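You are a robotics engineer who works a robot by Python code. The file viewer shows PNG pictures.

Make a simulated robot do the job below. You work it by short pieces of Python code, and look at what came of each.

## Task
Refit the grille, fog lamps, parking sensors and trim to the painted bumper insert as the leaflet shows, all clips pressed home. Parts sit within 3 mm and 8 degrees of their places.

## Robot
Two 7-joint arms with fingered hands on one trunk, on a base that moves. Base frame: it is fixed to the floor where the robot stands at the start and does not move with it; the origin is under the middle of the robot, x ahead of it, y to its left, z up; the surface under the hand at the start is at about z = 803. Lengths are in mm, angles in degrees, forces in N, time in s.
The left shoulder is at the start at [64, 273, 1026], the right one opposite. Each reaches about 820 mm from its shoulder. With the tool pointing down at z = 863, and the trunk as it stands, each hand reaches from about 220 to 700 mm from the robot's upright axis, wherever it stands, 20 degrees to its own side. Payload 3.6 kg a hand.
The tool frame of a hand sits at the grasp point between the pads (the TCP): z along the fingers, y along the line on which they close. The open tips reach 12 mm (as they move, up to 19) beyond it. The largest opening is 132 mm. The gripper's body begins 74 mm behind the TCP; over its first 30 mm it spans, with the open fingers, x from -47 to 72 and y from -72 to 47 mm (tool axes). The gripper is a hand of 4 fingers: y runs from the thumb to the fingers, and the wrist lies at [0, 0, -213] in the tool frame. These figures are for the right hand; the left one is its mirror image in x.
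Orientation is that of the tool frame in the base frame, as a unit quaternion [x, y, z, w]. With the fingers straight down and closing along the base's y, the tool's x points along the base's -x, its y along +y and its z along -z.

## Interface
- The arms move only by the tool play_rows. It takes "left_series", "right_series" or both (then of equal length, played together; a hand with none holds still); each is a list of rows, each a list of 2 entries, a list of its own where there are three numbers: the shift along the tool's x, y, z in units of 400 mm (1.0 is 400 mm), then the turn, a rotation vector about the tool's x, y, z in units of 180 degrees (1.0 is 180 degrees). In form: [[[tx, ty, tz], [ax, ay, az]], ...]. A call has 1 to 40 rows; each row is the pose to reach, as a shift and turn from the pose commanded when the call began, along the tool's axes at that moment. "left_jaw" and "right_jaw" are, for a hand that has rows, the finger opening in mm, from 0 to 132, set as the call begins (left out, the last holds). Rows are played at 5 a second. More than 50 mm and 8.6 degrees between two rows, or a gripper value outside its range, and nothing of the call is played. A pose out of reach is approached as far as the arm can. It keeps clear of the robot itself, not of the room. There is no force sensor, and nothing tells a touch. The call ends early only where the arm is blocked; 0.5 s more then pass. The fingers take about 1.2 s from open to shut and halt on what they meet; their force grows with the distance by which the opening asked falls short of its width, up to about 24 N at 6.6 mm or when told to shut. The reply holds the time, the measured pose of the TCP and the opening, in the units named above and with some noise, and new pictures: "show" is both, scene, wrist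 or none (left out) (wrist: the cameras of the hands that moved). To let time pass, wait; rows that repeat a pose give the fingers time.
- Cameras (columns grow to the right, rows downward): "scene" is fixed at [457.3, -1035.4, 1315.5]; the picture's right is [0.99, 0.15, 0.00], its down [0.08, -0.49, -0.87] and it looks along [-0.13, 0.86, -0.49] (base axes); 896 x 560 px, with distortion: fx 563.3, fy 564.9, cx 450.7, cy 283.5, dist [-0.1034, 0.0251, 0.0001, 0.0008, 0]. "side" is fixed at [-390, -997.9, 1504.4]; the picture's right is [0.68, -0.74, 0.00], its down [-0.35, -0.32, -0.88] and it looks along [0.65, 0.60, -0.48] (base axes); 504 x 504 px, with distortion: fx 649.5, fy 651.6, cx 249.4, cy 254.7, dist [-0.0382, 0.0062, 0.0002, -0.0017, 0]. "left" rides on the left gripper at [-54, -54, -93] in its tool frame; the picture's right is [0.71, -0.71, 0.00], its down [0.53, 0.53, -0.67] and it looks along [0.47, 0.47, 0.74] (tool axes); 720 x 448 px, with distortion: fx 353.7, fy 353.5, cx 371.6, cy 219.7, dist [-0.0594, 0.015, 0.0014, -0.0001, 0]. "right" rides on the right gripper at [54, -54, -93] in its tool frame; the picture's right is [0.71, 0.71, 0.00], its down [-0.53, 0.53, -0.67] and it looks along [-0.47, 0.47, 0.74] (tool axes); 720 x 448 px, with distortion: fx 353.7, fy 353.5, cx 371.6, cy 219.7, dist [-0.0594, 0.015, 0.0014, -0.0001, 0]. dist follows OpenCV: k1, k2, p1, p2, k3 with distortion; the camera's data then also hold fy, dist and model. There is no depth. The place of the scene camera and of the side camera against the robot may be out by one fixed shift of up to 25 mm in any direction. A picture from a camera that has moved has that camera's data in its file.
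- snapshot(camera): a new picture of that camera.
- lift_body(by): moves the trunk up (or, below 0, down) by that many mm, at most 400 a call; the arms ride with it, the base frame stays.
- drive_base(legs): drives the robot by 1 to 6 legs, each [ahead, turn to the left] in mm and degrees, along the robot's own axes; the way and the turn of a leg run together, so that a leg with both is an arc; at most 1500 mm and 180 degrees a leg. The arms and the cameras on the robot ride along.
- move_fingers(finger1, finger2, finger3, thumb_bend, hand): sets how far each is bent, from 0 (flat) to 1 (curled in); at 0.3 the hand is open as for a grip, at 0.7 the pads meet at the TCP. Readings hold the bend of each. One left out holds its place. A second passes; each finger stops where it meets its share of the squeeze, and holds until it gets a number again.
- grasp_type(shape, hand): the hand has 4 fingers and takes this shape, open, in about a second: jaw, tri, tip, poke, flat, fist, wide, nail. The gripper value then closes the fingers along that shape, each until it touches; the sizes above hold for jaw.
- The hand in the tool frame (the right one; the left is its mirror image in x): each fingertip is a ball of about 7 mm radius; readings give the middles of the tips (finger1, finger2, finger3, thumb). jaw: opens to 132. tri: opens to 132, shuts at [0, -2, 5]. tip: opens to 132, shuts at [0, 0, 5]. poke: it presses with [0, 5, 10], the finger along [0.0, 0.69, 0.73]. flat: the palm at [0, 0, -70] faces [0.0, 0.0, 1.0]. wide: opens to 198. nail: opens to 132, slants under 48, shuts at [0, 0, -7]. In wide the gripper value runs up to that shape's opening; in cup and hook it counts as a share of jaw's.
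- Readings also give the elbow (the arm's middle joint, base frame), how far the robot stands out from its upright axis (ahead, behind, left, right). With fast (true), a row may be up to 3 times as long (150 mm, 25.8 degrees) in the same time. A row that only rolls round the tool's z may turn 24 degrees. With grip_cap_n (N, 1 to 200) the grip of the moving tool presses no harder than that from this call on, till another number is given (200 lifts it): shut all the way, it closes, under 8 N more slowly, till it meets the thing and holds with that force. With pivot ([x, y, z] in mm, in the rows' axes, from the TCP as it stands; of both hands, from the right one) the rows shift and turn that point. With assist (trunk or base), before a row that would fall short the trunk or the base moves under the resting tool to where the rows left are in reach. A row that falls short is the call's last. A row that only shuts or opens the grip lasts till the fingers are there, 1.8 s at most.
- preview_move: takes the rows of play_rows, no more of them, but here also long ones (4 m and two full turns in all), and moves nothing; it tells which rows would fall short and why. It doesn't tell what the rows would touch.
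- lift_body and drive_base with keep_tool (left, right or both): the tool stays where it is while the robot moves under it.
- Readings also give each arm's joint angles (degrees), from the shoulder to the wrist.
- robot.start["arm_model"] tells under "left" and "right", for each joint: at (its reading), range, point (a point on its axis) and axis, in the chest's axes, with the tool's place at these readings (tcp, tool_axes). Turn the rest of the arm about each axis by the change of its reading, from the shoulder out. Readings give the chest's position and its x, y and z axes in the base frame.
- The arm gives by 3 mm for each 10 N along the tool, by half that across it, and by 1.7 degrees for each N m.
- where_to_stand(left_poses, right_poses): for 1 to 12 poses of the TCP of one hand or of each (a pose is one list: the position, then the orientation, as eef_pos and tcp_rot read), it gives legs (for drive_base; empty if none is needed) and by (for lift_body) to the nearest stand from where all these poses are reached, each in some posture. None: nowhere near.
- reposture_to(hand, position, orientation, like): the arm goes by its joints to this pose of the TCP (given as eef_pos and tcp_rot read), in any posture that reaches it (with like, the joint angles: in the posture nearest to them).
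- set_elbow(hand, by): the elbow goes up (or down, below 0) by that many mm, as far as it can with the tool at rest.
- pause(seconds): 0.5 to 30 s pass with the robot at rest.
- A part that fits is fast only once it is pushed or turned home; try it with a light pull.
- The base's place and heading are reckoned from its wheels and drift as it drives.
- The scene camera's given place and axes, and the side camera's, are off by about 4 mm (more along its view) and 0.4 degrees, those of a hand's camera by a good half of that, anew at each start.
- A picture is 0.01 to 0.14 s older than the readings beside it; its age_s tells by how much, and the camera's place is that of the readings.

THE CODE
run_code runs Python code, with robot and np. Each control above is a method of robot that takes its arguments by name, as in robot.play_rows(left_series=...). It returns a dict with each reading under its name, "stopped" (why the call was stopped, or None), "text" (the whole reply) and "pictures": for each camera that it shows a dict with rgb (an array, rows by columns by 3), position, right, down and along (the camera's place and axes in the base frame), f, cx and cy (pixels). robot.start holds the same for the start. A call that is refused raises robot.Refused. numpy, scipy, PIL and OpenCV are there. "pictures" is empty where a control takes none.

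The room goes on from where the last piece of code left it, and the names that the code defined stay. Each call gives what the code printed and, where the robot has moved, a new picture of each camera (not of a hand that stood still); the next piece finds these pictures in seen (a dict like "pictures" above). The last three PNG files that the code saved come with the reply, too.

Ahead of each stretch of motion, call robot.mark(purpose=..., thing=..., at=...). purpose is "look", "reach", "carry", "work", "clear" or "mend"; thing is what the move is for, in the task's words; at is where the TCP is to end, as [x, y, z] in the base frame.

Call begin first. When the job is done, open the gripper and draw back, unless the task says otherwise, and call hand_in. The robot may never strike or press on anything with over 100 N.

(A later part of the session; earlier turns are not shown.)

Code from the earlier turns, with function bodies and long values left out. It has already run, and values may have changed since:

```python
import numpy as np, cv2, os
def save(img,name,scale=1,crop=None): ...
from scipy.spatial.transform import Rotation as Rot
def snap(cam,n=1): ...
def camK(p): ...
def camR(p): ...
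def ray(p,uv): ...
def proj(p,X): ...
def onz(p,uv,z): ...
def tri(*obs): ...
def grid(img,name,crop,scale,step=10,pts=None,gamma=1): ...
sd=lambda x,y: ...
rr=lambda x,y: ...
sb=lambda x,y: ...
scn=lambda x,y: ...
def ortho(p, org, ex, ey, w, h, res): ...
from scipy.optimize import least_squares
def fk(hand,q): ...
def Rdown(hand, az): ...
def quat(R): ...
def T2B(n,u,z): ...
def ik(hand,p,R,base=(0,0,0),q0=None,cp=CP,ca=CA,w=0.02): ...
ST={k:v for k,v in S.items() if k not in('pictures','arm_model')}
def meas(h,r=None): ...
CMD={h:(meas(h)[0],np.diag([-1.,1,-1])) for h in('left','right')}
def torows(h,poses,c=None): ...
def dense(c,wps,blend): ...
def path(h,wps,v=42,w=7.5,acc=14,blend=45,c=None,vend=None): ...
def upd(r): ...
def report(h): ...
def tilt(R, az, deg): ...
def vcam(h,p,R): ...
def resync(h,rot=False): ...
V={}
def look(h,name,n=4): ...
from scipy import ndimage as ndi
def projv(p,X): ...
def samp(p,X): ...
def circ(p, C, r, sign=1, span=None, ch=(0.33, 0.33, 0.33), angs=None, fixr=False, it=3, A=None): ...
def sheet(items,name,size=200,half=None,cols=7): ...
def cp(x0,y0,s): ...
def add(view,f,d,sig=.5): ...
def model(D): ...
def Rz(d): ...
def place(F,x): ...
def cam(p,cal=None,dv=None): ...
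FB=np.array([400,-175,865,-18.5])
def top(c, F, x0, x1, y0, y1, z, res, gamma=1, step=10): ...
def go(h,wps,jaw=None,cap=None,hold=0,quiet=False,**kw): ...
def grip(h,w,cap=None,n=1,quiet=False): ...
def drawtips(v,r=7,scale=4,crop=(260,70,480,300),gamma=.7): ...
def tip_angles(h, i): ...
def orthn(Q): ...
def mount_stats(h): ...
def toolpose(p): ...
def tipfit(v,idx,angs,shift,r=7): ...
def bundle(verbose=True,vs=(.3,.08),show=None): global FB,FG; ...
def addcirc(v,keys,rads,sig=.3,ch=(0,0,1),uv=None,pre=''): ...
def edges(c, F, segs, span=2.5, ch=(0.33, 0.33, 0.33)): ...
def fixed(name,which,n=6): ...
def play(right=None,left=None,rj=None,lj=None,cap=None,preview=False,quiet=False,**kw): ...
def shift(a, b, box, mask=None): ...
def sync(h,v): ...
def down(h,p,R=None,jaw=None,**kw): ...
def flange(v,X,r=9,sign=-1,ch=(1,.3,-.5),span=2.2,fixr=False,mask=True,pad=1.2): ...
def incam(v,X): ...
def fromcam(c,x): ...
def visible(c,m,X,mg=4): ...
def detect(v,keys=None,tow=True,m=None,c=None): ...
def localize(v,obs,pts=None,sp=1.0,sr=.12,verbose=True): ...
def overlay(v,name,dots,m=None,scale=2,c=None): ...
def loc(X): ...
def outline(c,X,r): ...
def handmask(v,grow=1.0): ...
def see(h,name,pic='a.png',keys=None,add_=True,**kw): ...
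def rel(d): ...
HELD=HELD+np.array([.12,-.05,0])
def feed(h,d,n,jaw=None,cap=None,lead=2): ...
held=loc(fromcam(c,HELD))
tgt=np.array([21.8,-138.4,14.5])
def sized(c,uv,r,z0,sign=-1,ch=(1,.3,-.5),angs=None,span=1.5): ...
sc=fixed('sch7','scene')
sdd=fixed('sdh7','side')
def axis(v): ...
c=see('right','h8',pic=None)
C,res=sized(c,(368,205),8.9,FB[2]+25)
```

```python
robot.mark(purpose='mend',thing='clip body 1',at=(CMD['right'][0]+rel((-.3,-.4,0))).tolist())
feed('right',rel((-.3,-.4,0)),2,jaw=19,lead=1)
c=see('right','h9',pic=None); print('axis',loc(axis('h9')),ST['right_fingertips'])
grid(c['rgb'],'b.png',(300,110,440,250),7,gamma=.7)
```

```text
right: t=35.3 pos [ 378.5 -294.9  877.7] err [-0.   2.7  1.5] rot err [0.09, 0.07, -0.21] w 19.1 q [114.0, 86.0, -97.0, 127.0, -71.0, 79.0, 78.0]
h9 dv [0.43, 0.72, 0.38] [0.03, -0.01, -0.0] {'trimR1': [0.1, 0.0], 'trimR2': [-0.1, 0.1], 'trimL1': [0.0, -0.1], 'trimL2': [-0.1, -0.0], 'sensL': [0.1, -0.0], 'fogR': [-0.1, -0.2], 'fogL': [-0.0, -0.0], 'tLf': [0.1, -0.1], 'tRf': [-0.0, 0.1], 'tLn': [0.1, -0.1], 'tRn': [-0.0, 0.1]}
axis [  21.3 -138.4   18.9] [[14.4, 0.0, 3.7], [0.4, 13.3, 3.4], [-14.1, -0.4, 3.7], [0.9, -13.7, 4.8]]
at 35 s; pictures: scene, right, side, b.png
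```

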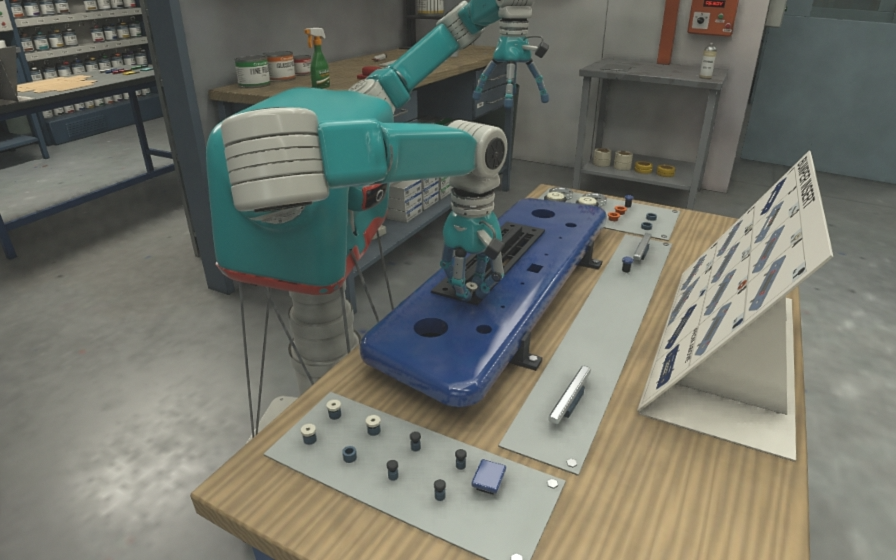

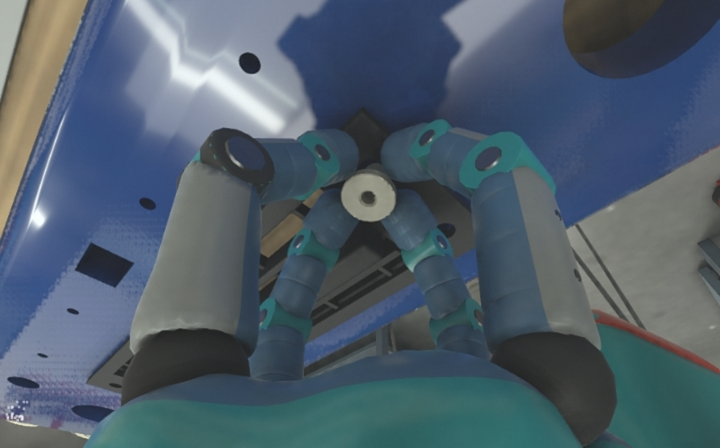

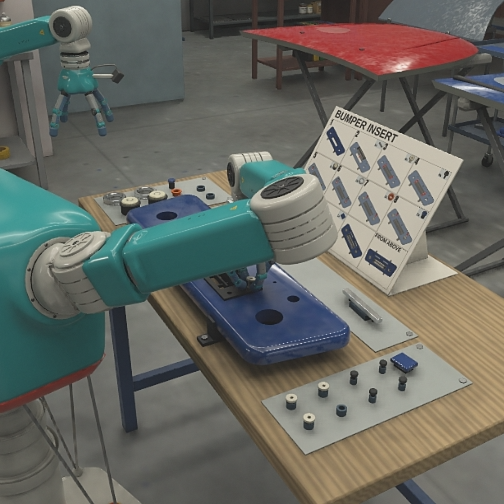

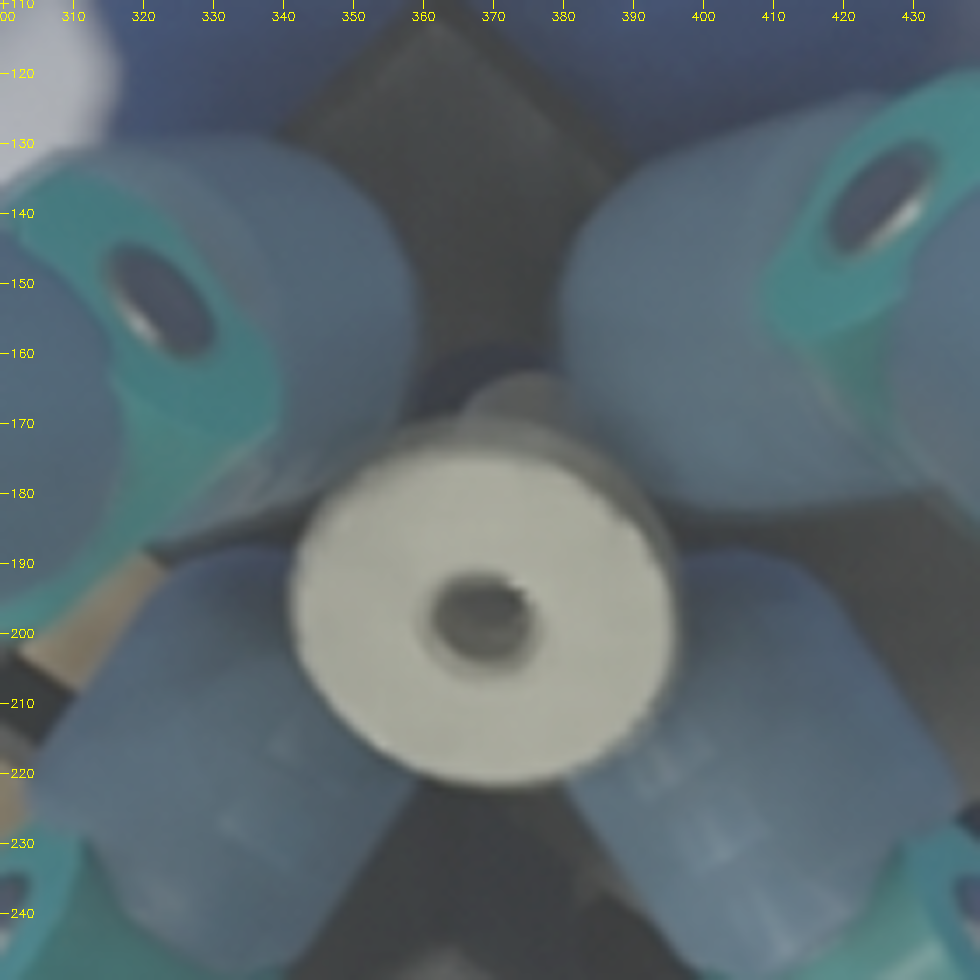

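```python
def disc(c,uv,r,z0,sign=-1,ch=(1,.3,-.5),angs=None,span=1.6,tilt0=(0,0),fixr=True):
    x=np.r_[onz(c,uv,z0),np.radians(tilt0)]
    for it_ in range(3):
        A=Rot.from_rotvec([x[3],x[4],0]).as_matrix()
        circ(c,x[:3],r,sign=sign,ch=ch,angs=np.arange(0,360,3.) if angs is None else angs,span=span if it_ else 2.5,A=A,it=1)
        U=projv(c,circ.pts);D=ray(c,U)
        def f(x):
            n=Rot.from_rotvec([x[3],x[4],0]).apply([0,0,1]);t=((x[:3]-c['position'])@n)/(D@n)
            return np.linalg.norm(c['position']+D*t[:,None]-x[:3],axis=1)-r
        s=least_squares(f,x,loss='cauchy',f_scale=.08);x=s.x
    n=Rot.from_rotvec([x[3],x[4],0]).apply([0,0,1]);disc.U=U
    return x[:3],n,np.median(abs(s.fun))
def cv(v): return cam(v,dv=V[v].get('dv'))
for v,uv in(('h7',(368,205)),('h8',(368,205)),('h9',(368.5,198))):
    C,n,res=disc(cv(v),uv,8.9,FB[2]+25);print(v,loc(C),'lean deg',np.degrees(Rz(FB[3]).T@n)[:2],'stem end',loc(C-19.5*n),round(res,3))
C2,n2,res=disc(cam('h2'),(369,186),8.9,820.7);print(C2,np.degrees(n2)[:2],res)
c=cv('h9');A=Rot.align_vectors([n],[[0,0,1]])[0].as_matrix();a=np.radians(np.arange(0,360,8.));ring=np.c_[np.cos(a),np.sin(a),0*a]
pts=np.vstack([disc.U[:0],projv(c,C-19.5*n+3*ring@A.T),projv(c,C+8.9*ring@A.T),projv(c,place(FB,(21.1,-138.8,4.4))+4.75*ring)])
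grid(c['rgb'],'b.png',(330,140,410,230),12,gamma=.6,pts=pts)
```

```text
h7 [  24.  -140.    27.9] lean deg [-2.8 -1.7] stem end [  24.9 -139.4    8.4] 0.051
h8 [  22.7 -138.7   26.5] lean deg [-2.8 -0.9] stem end [  23.6 -138.4    7. ] 0.046
h9 [  22.7 -139.3   23.4] lean deg [11.6 -0.4] stem end [  18.7 -139.2    4.3] 0.047
[ 272.8 -583.2  820.6] [1.5 0.5] 0.039694035625141844
at 35 s; pictures: b.png
```

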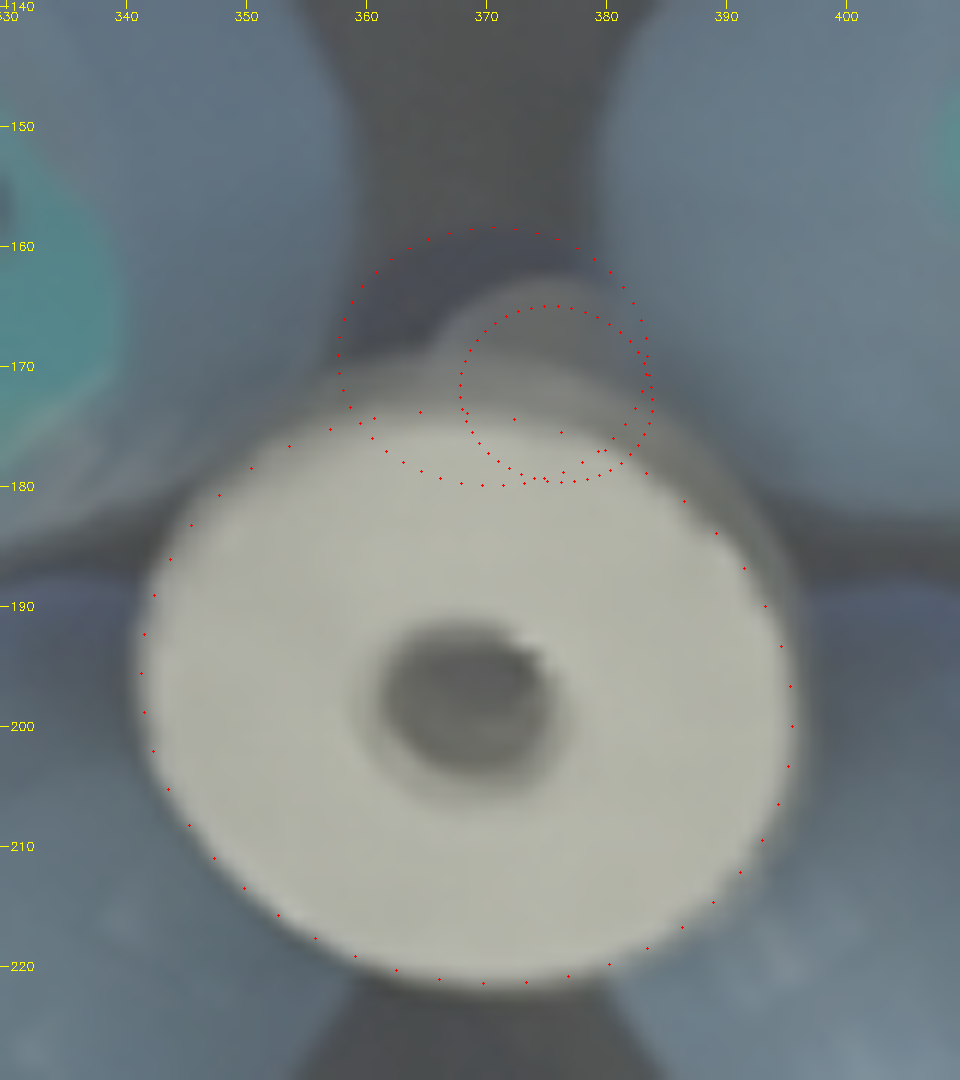

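```python
def state(v,uv=(368.5,200),z=24,L=19.5,pic=True):
    c=cv(v);C,n,res=disc(c,uv,8.9,FB[2]+z)
    print(v,'axis',loc(axis(v)),'flange',loc(C),'lean',np.degrees(Rz(FB[3]).T@n)[:2],'stem end',loc(C-L*n),round(res,3),V[v]['tips'].tolist())
    A=Rot.align_vectors([n],[[0,0,1]])[0].as_matrix()
    if pic: grid(c['rgb'],'b.png',(320,130,420,240),9,gamma=.6,pts=np.vstack([projv(c,C-L*n+4*ring@A.T),projv(c,C+8.9*ring@A.T)]))
    return C,n
robot.mark(purpose='mend',thing='clip body 1',at=CMD['right'][0].tolist())
grip('right',14)
c=see('right','h10',pic=None);C,n=state('h10')
```

```text
right: t=36.7 pos [ 378.5 -294.9  877.7] err [-0.   2.7  1.5] rot err [0.09, 0.07, -0.21] w 14.6 q [114.0, 86.0, -97.0, 127.0, -71.0, 79.0, 78.0]
h10 dv [0.46, 0.73, 0.34] [0.02, -0.01, -0.0] {'trimR1': [0.1, 0.0], 'trimR2': [-0.1, 0.1], 'trimL1': [-0.1, -0.1], 'trimL2': [-0.1, -0.0], 'sensL': [0.0, -0.0], 'fogR': [-0.1, -0.2], 'fogL': [-0.1, 0.0], 'tLf': [0.1, -0.1], 'tRf': [-0.0, 0.1], 'tLn': [0.2, -0.1], 'tRn': [-0.0, 0.1]}
h10 axis [  21.3 -138.3   18.9] flange [  23.  -141.1   28.6] lean [-5.3  6.9] stem end [  24.8 -143.5   47.9] 0.06 [[9.9, -0.4, 3.5], [0.2, 9.7, 2.6], [-9.2, -0.9, 3.7], [0.3, -10.6, 4.0]]
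at 37 s; pictures: scene, right, side, b.png
```

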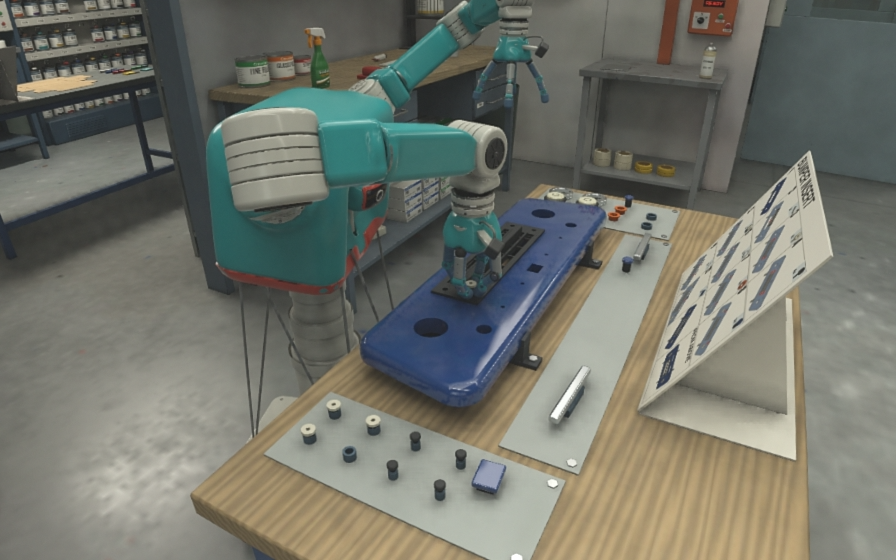

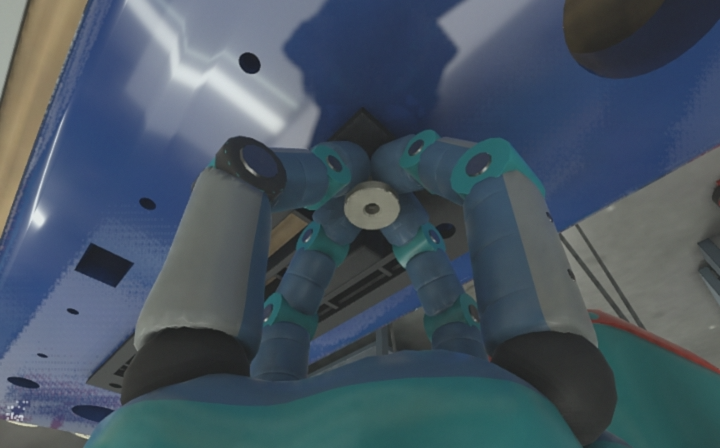

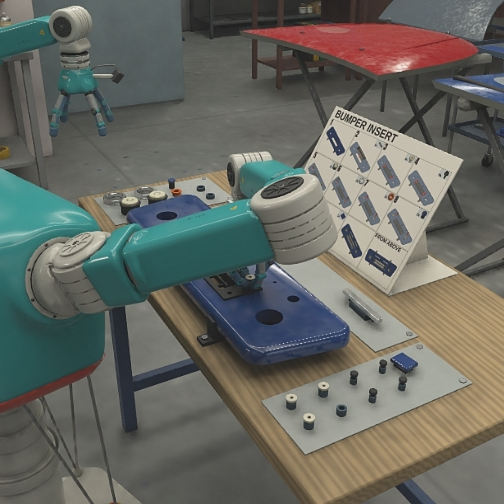

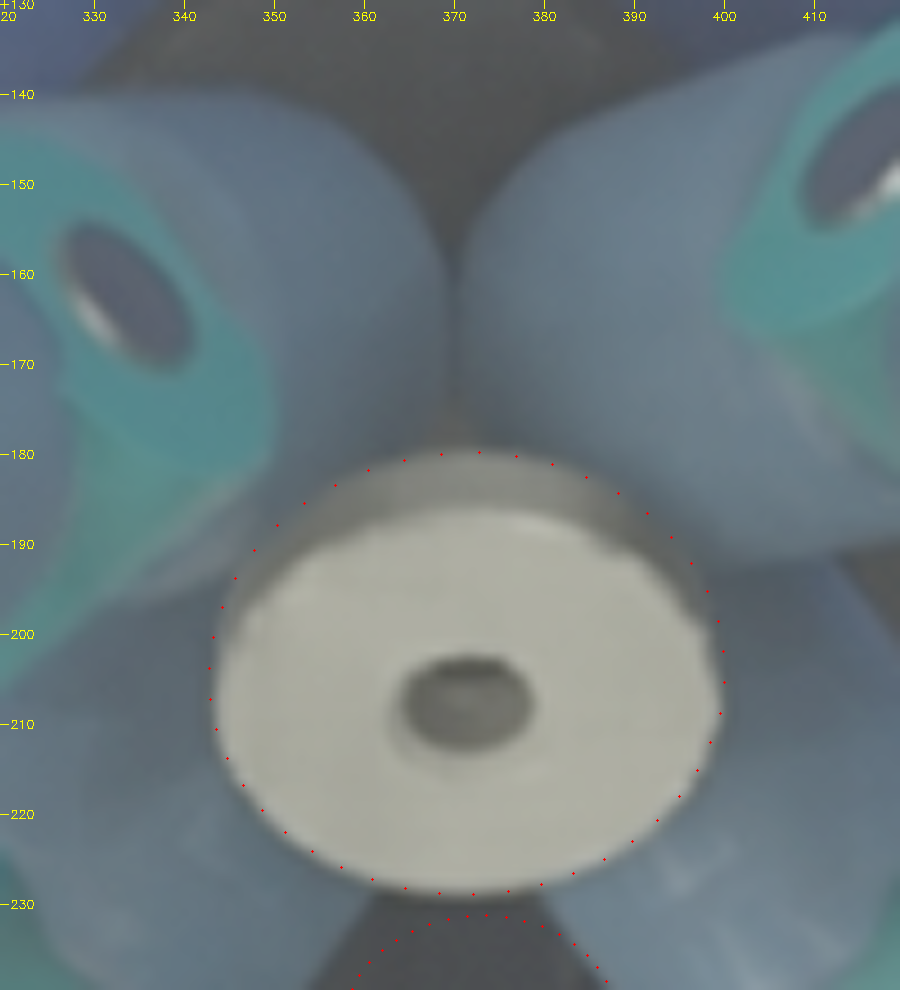

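```python
def disc(c,uv,r,z0,sign=-1,ch=(1,.3,-.5),angs=None,span=.9,tilt0=(0,0),span0=1.2):
    x=np.r_[onz(c,uv,z0),np.radians(tilt0)]
    for it_ in range(3):
        A=Rot.from_rotvec([x[3],x[4],0]).as_matrix()
        circ(c,x[:3],r,sign=sign,ch=ch,angs=np.arange(0,360,3.) if angs is None else angs,span=span if it_ else span0,A=A,it=1)
        U=projv(c,circ.pts);D=ray(c,U)
        def f(x):
            n=Rot.from_rotvec([x[3],x[4],0]).apply([0,0,1]);t=((x[:3]-c['position'])@n)/(D@n)
            return np.r_[np.linalg.norm(c['position']+D*t[:,None]-x[:3],axis=1)-r,.3*x[3:]]
        s=least_squares(f,x,loss='cauchy',f_scale=.08,x_scale=[1,1,1,.05,.05]);x=s.x
    n=Rot.from_rotvec([x[3],x[4],0]).apply([0,0,1]);disc.U=U
    return x[:3],n,np.median(abs(s.fun))
C,n=state('h10',uv=(371.5,207.6),z=27)
```

```text
h10 axis [  21.3 -138.3   18.9] flange [  20.9 -139.    26.5] lean [-0.6 -0.8] stem end [  21.1 -138.7    7.1] 0.033 [[9.9, -0.4, 3.5], [0.2, 9.7, 2.6], [-9.2, -0.9, 3.7], [0.3, -10.6, 4.0]]
at 37 s; pictures: b.png
```

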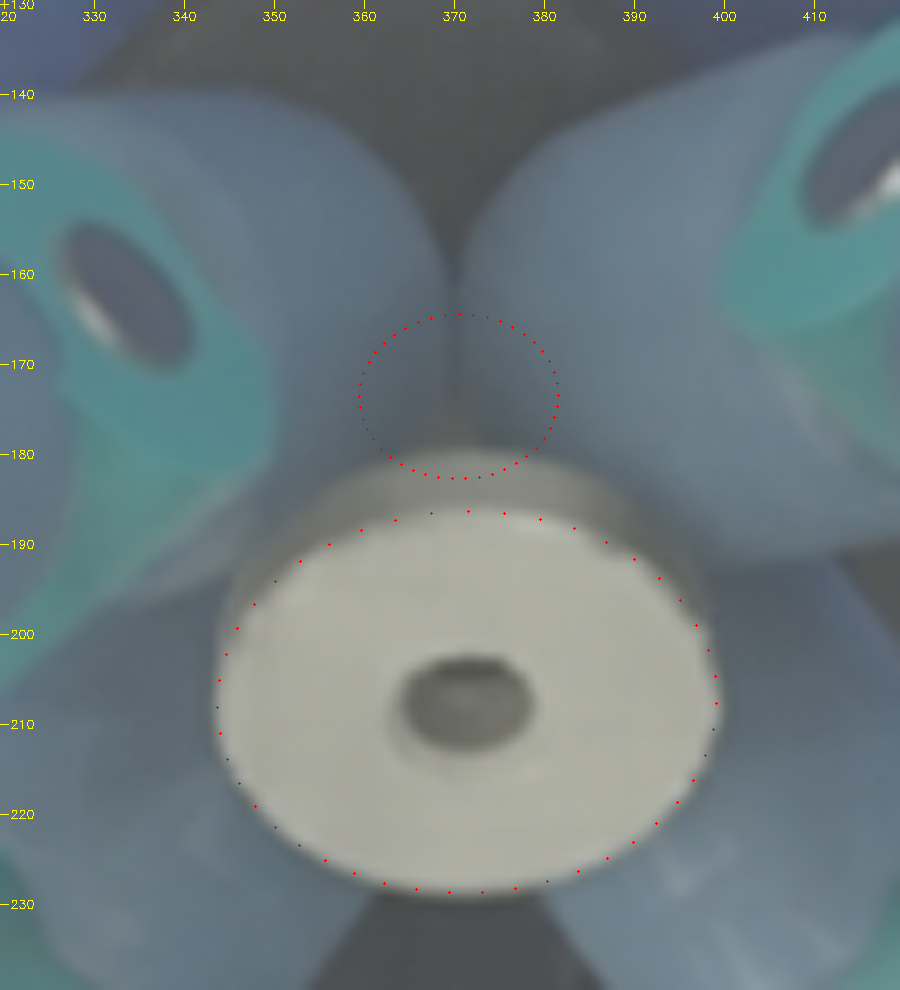

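```python
robot.mark(purpose='mend',thing='clip body 1',at=(CMD['right'][0]+[0,0,-4]).tolist())
feed('right',rel((.15,.05,-4)),3)
c=see('right','h11',pic=None);C,n=state('h11',uv=(371.5,207.6),z=23)
```

```text
right: t=37.7 pos [ 378.4 -296.7  876.3] err [-0.3  0.9  4.1] rot err [0.16, -0.03, -0.21] w 15.6 q [114.0, 86.0, -97.0, 127.0, -71.0, 79.0, 78.0]
h11 dv [0.24, 0.4, 0.12] [0.02, -0.01, -0.01] {'trimR1': [0.1, 0.1], 'trimR2': [-0.1, 0.1], 'trimL1': [-0.0, -0.1], 'trimL2': [-0.0, 0.0], 'sensL': [-0.0, -0.0], 'fogR': [-0.1, -0.4], 'fogL': [-0.1, 0.0], 'tLf': [0.0, -0.1], 'tRf': [-0.1, 0.1], 'tLn': [0.1, -0.1], 'tRn': [-0.0, 0.1]}
h11 axis [  20.9 -138.2   18.5] flange [  18.2 -137.7   22.2] lean [ 2.4 -4.2] stem end [  17.4 -136.2    2.8] 0.368 [[14.4, 0.1, 5.2], [0.5, 13.6, 4.6], [-13.7, 0.2, 5.4], [0.6, -13.6, 4.8]]
at 38 s; pictures: scene, side, b.png
```

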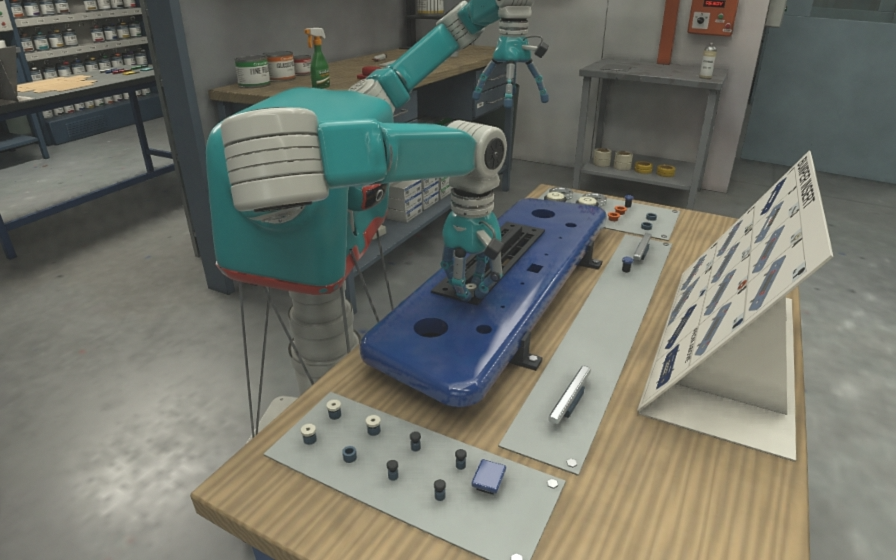

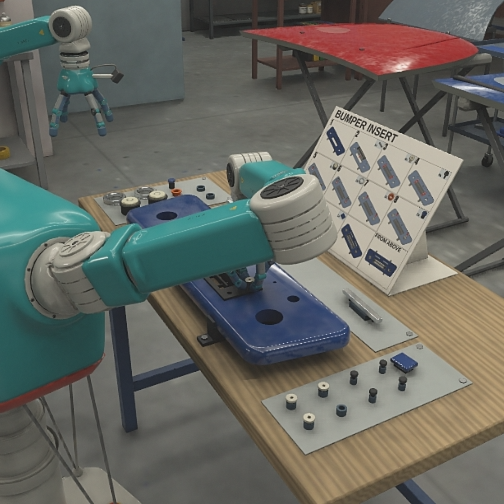

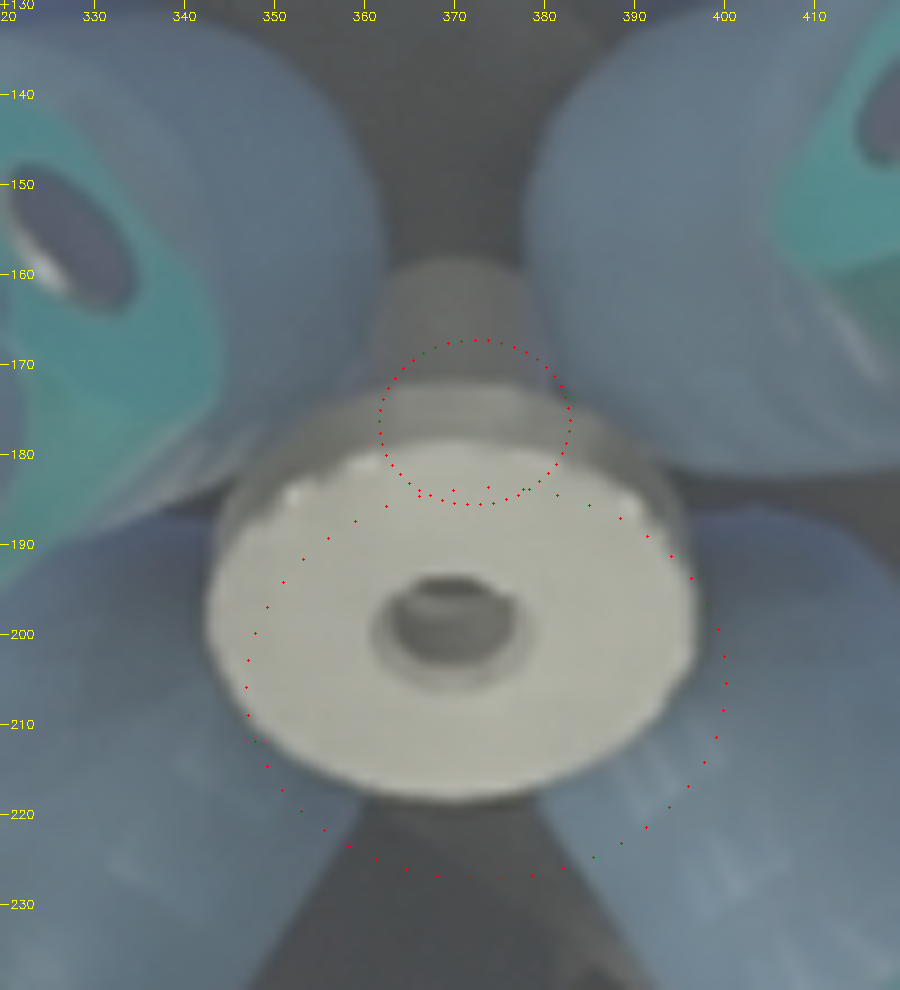

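```python
def seedface(c,box=(335,150,405,240),frac=.82):
    x0,y0,x1,y1=box;I=ndi.gaussian_filter(c['rgb'][y0:y1,x0:x1].astype(float)@np.array([1,.3,-.5]),.7)
    lo,hi=np.percentile(I,20),np.percentile(I,93);m=ndi.binary_fill_holes(I>lo+frac*(hi-lo));lb,k=ndi.label(ndi.binary_opening(m,iterations=2));m=lb==np.argmax(np.bincount(lb.ravel())[1:])+1
    ys,xs=np.nonzero(m);return np.array([x0+(xs.min()+xs.max())/2,y0+(ys.min()+ys.max())/2]),np.ptp(xs)+1.5
def state(v,uv=None,z=None,L=19.5,pic=True,r=8.9):
    c=cv(v)
    if uv is None:
        uv,wd=seedface(c);X=c['position']+ray(c,uv)*(2*r*353.7/wd)/(ray(c,uv)@c['along']);z=X[2]-FB[2]
    C,n,res=disc(c,uv,r,FB[2]+z)
    print(v,'axis',loc(axis(v)),'flange',loc(C),'lean',np.degrees(Rz(FB[3]).T@n)[:2],'stem end',loc(C-L*n),round(res,3),V[v]['tips'].tolist())
    A=Rot.align_vectors([n],[[0,0,1]])[0].as_matrix()
    if pic: grid(c['rgb'],'b.png',(320,130,420,240),9,gamma=.6,pts=np.vstack([projv(c,C-L*n+4*ring@A.T),projv(c,C+r*ring@A.T)]))
    return C,n
C,n=state('h11')
print(outline(cv('h11'),place(FB,(21.1,-138.8,4.4)),4.75)[:,1].min())
```

```text
h11 axis [  20.9 -138.2   18.5] flange [  20.8 -138.4   21.3] lean [-3.5  2.3] stem end [  22.  -139.2    1.9] 0.051 [[14.4, 0.1, 5.2], [0.5, 13.6, 4.6], [-13.7, 0.2, 5.4], [0.6, -13.6, 4.8]]
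158.19880319376264
at 38 s; pictures: b.png
```

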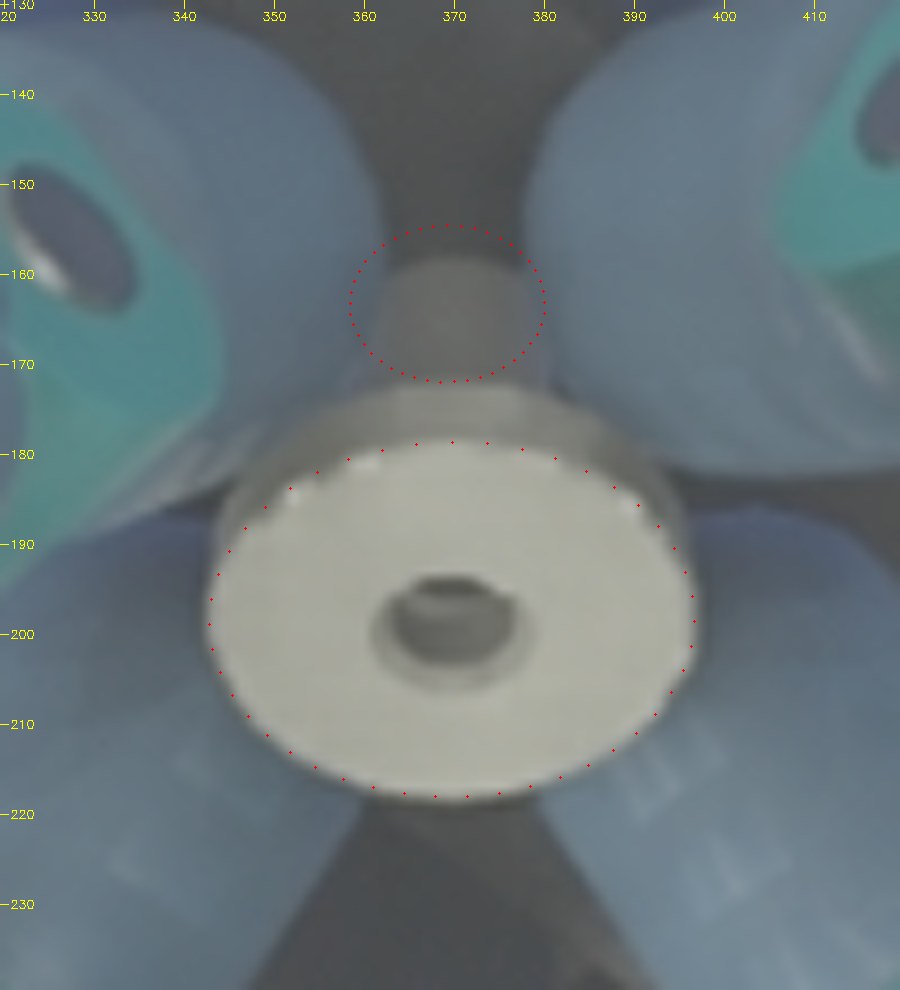

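```python
robot.mark(purpose='mend',thing='clip body 1',at=(CMD['right'][0]+[0,0,5]).tolist())
feed('right',rel((.5,0,5)),2,jaw=27)
c=see('right','h12',pic=None);C,n=state('h12')
```

```text
right: t=38.7 pos [ 379.5 -296.7  879.4] err [0.3 1.  2.2] rot err [0.16, -0.03, -0.05] w 29.9 q [114.0, 86.0, -97.0, 127.0, -71.0, 79.0, 78.0]
h12 dv [0.92, 0.28, -0.7] [0.01, -0.03, -0.11] {'trimR1': [0.0, 0.1], 'trimR2': [0.0, 0.2], 'trimL1': [-0.0, -0.1], 'trimL2': [-0.2, -0.0], 'sensL': [-0.1, -0.0], 'fogR': [-0.2, -1.4], 'fogL': [-0.0, -0.0], 'tLf': [0.1, -0.2], 'tRf': [0.0, 0.1], 'tLn': [0.1, -0.1], 'tRn': [0.0, 0.2]}
h12 axis [  21.8 -138.9   19.9] flange [  22.6 -137.9   18.2] lean [3.6 3.5] stem end [  21.4 -139.1   -1.2] 0.049 [[22.7, -0.4, 6.6], [-0.2, 22.3, 4.8], [-22.0, -0.4, 5.1], [-0.5, -20.9, 5.5]]
at 39 s; pictures: scene, right, side, b.png
```

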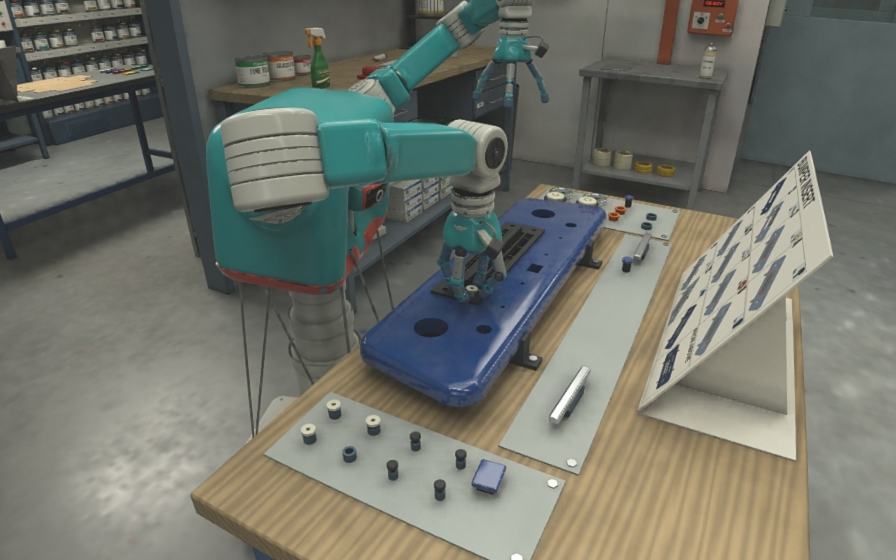

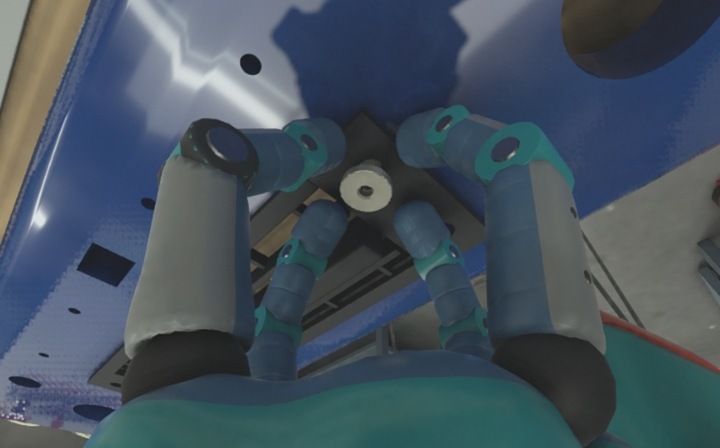

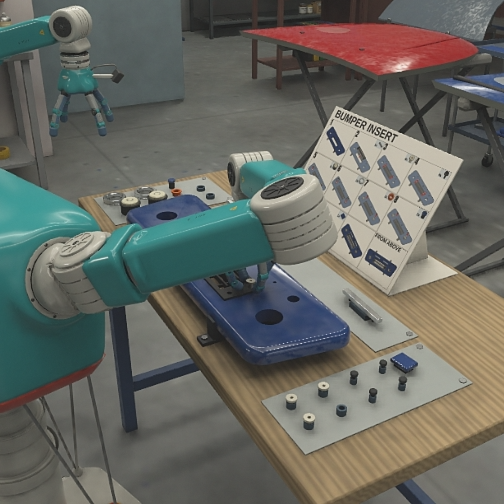

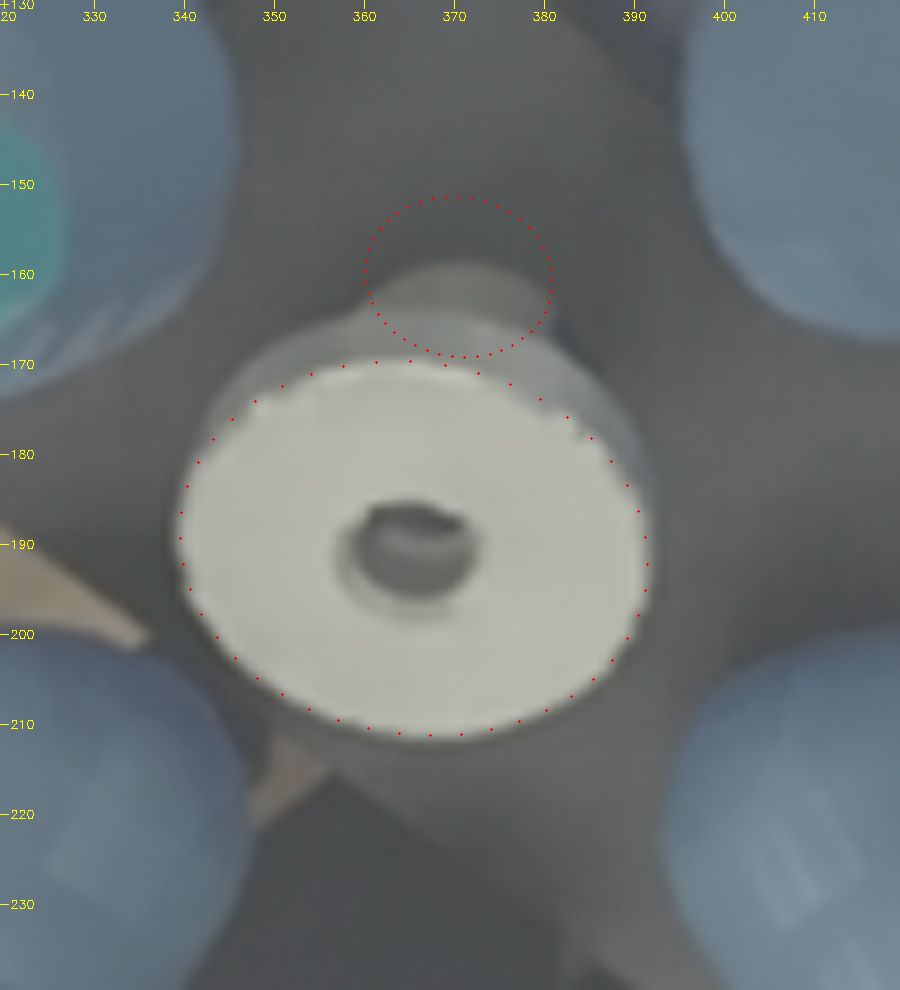

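```python
def grille_off(v):
    c=cv(v);m=handmask(v);F=FB+[0,0,4.4,0];out={}
    for nm_,p0,p1,nr in(('farR',(39.8,-150,0),(39.8,-100,0),(1,0,0)),('endR',(-38,-151.9,0),(38,-151.9,0),(0,-1,0)),('farL',(39.8,100,0),(39.8,150,0),(1,0,0)),('endL',(-38,151.9,0),(38,151.9,0),(0,1,0)),('nearR',(-39.8,-150,0),(-39.8,-100,0),(-1,0,0)),('nearL',(-39.8,100,0),(-39.8,150,0),(-1,0,0))):
        L=np.linspace(p0,p1,30);ok=visible(c,m,place(F,L+4*np.array(nr)))&visible(c,m,place(F,L-3*np.array(nr)))
        lb,k=ndi.label(ok)
        if k:
            ok=lb==np.argmax(np.bincount(lb)[1:])+1
            if ok.sum()>=3:
                facing=(c['position']-place(F,p0))@rel(nr)>0
                Fe=FB if facing else F
                out[nm_]=round(float(edges(c,Fe,[(L[ok][0],L[ok][-1],nr,1)],span=3,ch=(-1,0,1))[0]*sum(nr)),2)
    return out
for v in('h5','h6','h9','h11','h12'):print(v,grille_off(v))
d=loc(C)+[0,0,7.3]-loc(axis('h12'))
robot.mark(purpose='mend',thing='clip body 1',at=(CMD['right'][0]+rel(d)).tolist())
feed('right',rel(d),2)
grip('right',0,cap=8)
c=see('right','h13',pic=None);print(loc(axis('h13')),ST['right_fingertips'])
grid(c['rgb'],'b.png',(320,120,420,230),9,gamma=.6)
```

```text
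h5 {'farR': -0.73, 'endR': -1.03, 'farL': -0.94, 'endL': 0.21}
h6 {'farR': -0.64, 'endR': -1.06, 'farL': -1.04, 'endL': 0.23}
h9 {'farR': -0.63, 'endR': -1.01, 'farL': -1.13, 'endL': 0.52}
h11 {'farR': -0.6, 'endR': -1.06, 'farL': -1.14, 'endL': 0.89}
h12 {'farR': -0.59, 'endR': -1.14, 'farL': -1.06, 'endL': 0.69}
right: t=39.6 pos [ 380.  -296.   884.1] err [-0.3  1.1  1.3] rot err [0.16, -0.03, -0.05] w 27.2 q [114.0, 86.0, -96.0, 126.0, -70.0, 80.0, 78.0]
right: t=40.7 pos [ 379.9 -295.9  884.3] err [-0.4  1.2  1.5] rot err [0.16, -0.03, -0.05] w 9.3 q [114.0, 86.0, -96.0, 126.0, -70.0, 80.0, 78.0]
h13 dv [0.6, -0.4, 0.19] [-0.01, -0.02, -0.06] {'trimR1': [0.1, 0.0], 'trimR2': [-0.1, 0.1], 'trimL1': [-0.0, -0.2], 'trimL2': [-0.1, -0.0], 'sensL': [0.0, 0.0], 'fogR': [-0.1, -0.3], 'fogL': [-0.2, 0.0], 'tLf': [0.1, -0.1], 'tRf': [-0.0, 0.1], 'tLn': [0.2, -0.1], 'tRn': [0.0, 0.2]}
[  22.4 -138.    25.8] [[9.7, -0.1, 4.6], [0.1, 10.2, 3.7], [-9.7, 0.3, 3.6], [-0.4, -7.8, 3.3]]
at 41 s; pictures: scene, right, side, b.png
```

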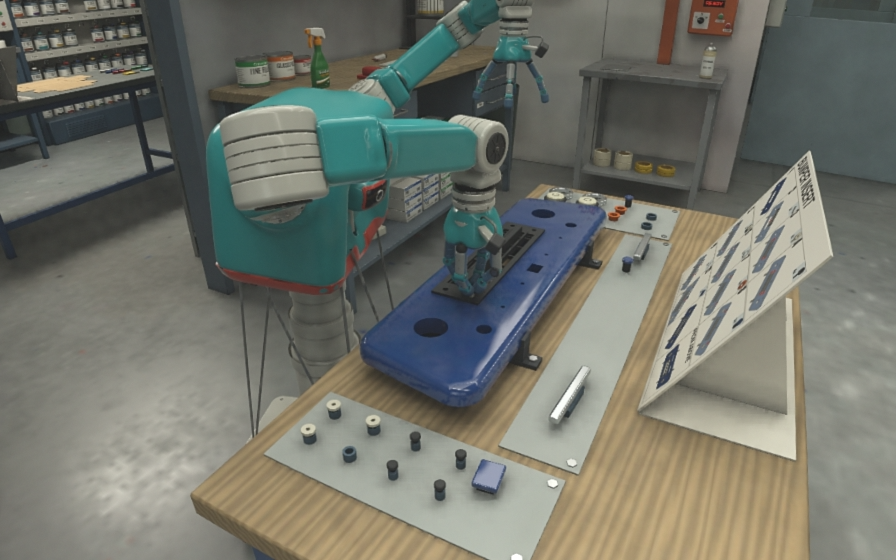

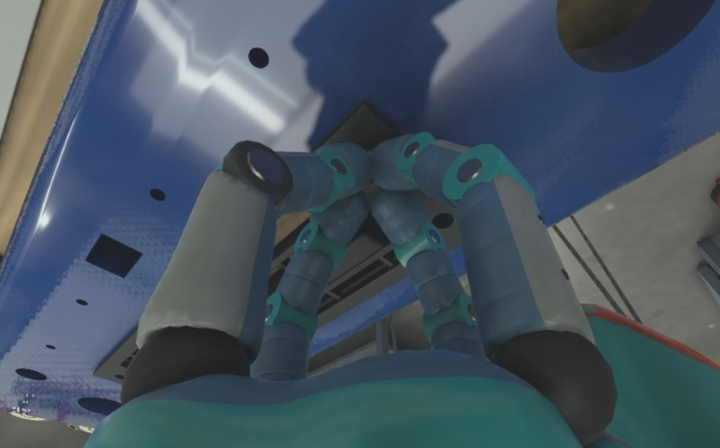

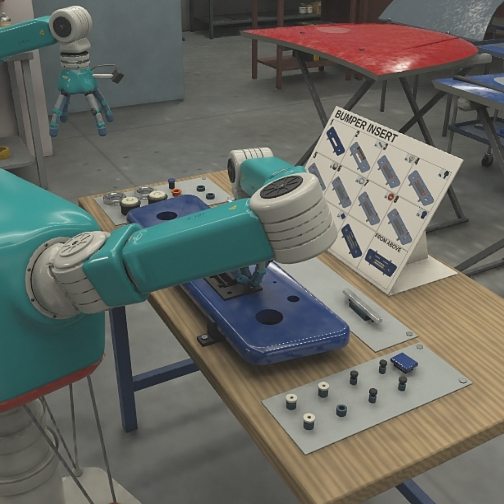

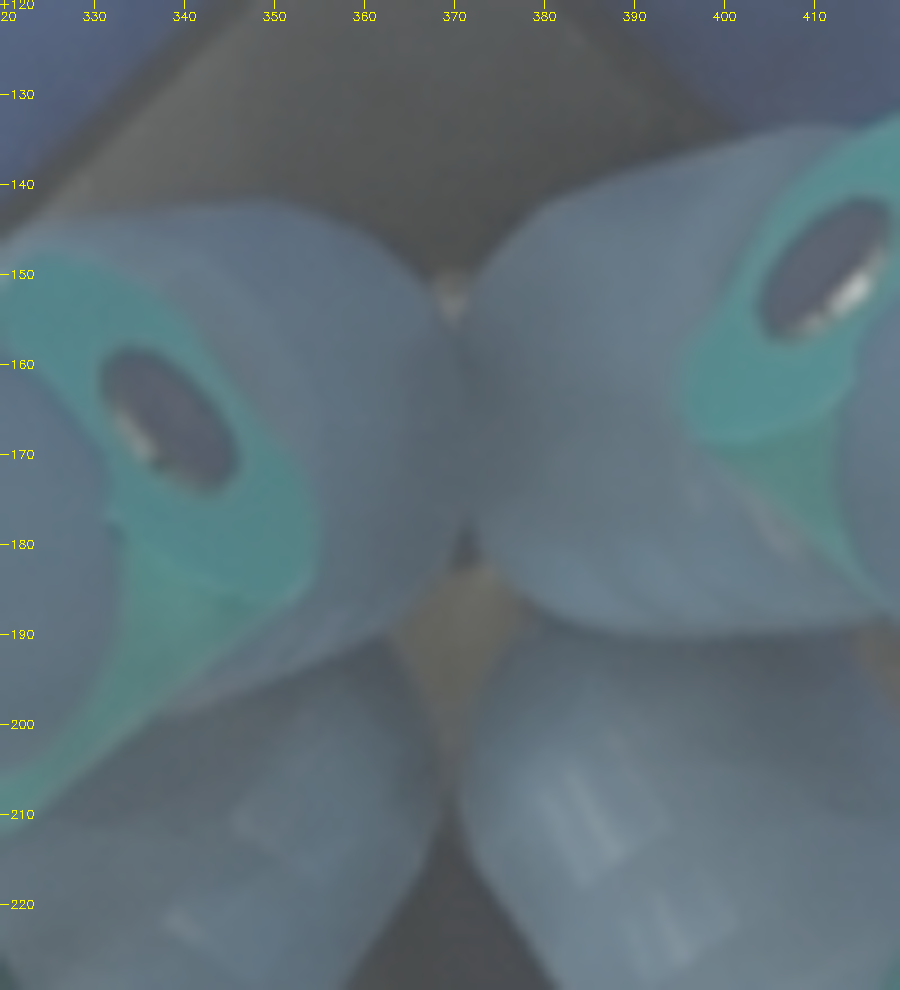

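```python
for z in(10,12,14,16,18):
    X=place(FB,(22.1,-138.2,z));print(z,projv(c,X)[0],'bore far edge',outline(c,X,2.4)[:,1].max().round(1),'flange near',outline(c,X,9)[:,1].min().round(1),'band',outline(c,X-[0,0,3],9)[:,1].min().round(1))
print(grille_off('h13'))
sc=fixed('sch13','scene');sdd=fixed('sdh13','side');X=place(FB,(22.1,-138.2,14))
save(np.hstack([grid(sc['rgb'],'b.png',(445,265,505,315),12,pts=outline(sc,X,9)[::4],gamma=.7),grid(sdd['rgb'],'b.png',(220,260,280,310),12,pts=outline(sdd,X,9)[::4],gamma=.7)]),'b.png')
```

```text
10 [370.3 168.2] bore far edge 173.5 flange near 147.0 band 142.7
12 [370.3 171.2] bore far edge 176.6 flange near 149.9 band 145.5
14 [370.2 174.4] bore far edge 179.8 flange near 152.9 band 148.4
16 [370.2 177.6] bore far edge 183.0 flange near 156.0 band 151.4
18 [370.2 180.9] bore far edge 186.3 flange near 159.2 band 154.5
{'farR': -0.16, 'endR': -0.73, 'farL': -1.01, 'endL': 0.61}
at 41 s; pictures: b.png
```

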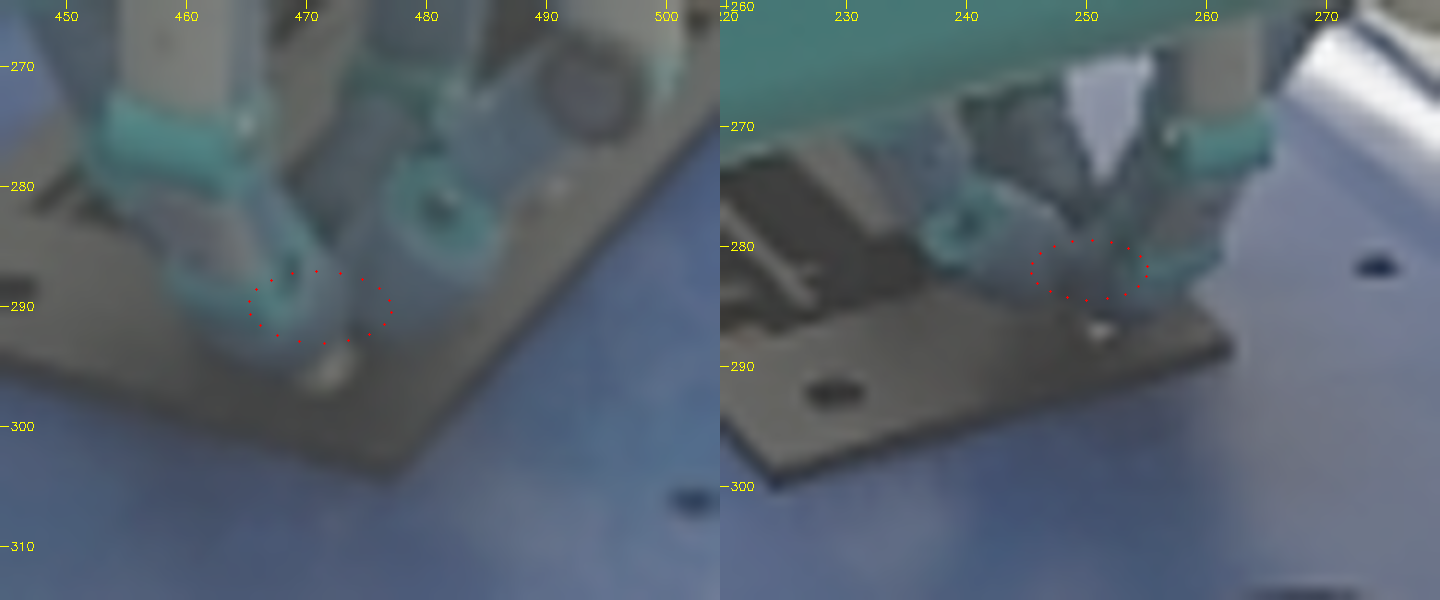

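```python
robot.mark(purpose='work',thing='clip body 1',at=(CMD['right'][0]+[0,0,-12]).tolist())
feed('right',rel((-.2,-.2,-14)),5)
c=see('right','h14',pic=None);print(loc(axis('h14')),ST['right_fingertips'],grille_off('h14'))
grid(c['rgb'],'b.png',(320,120,420,230),9,gamma=.6)
for z in(7,9,11):
    X=place(FB,(22.1,-138.2,z));print(z,projv(c,X)[0],'bore far edge',outline(c,X,2.4)[:,1].max().round(1),'flange near',outline(c,X,9)[:,1].min().round(1),'band',outline(c,X-[0,0,3],9)[:,1].min().round(1))
```

```text
right: t=42.0 pos [ 380.1 -295.5  878.1] err [0.1 1.7 9.3] rot err [0.17, -0.44, 0.04] w 8.1 q [113.0, 86.0, -97.0, 127.0, -71.0, 79.0, 78.0]
h14 dv [0.27, 0.7, -0.07] [-0.0, 0.01, -0.08] {'trimR1': [0.0, 0.1], 'trimR2': [-0.1, 0.1], 'trimL1': [0.1, -0.0], 'trimL2': [-0.2, -0.1], 'sensL': [-0.0, -0.0], 'fogR': [-0.1, -0.5], 'tLf': [0.1, -0.2], 'tRf': [0.0, 0.1], 'tLn': [0.2, -0.1], 'tRn': [0.0, 0.2]}
[  22.3 -137.3   18.8] [[7.6, 0.0, 4.0], [0.1, 10.2, 3.7], [-8.9, 0.1, 3.8], [-0.4, -7.8, 3.3]] {'farR': 0.27, 'endR': -0.67, 'farL': -1.0, 'endL': 1.01}
7 [371.7 173. ] bore far edge 178.4 flange near 151.4 band 146.9
9 [371.7 176.2] bore far edge 181.6 flange near 154.4 band 149.8
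11 [371.6 179.4] bore far edge 184.9 flange near 157.6 band 152.9
at 42 s; pictures: scene, right, side, b.png
```

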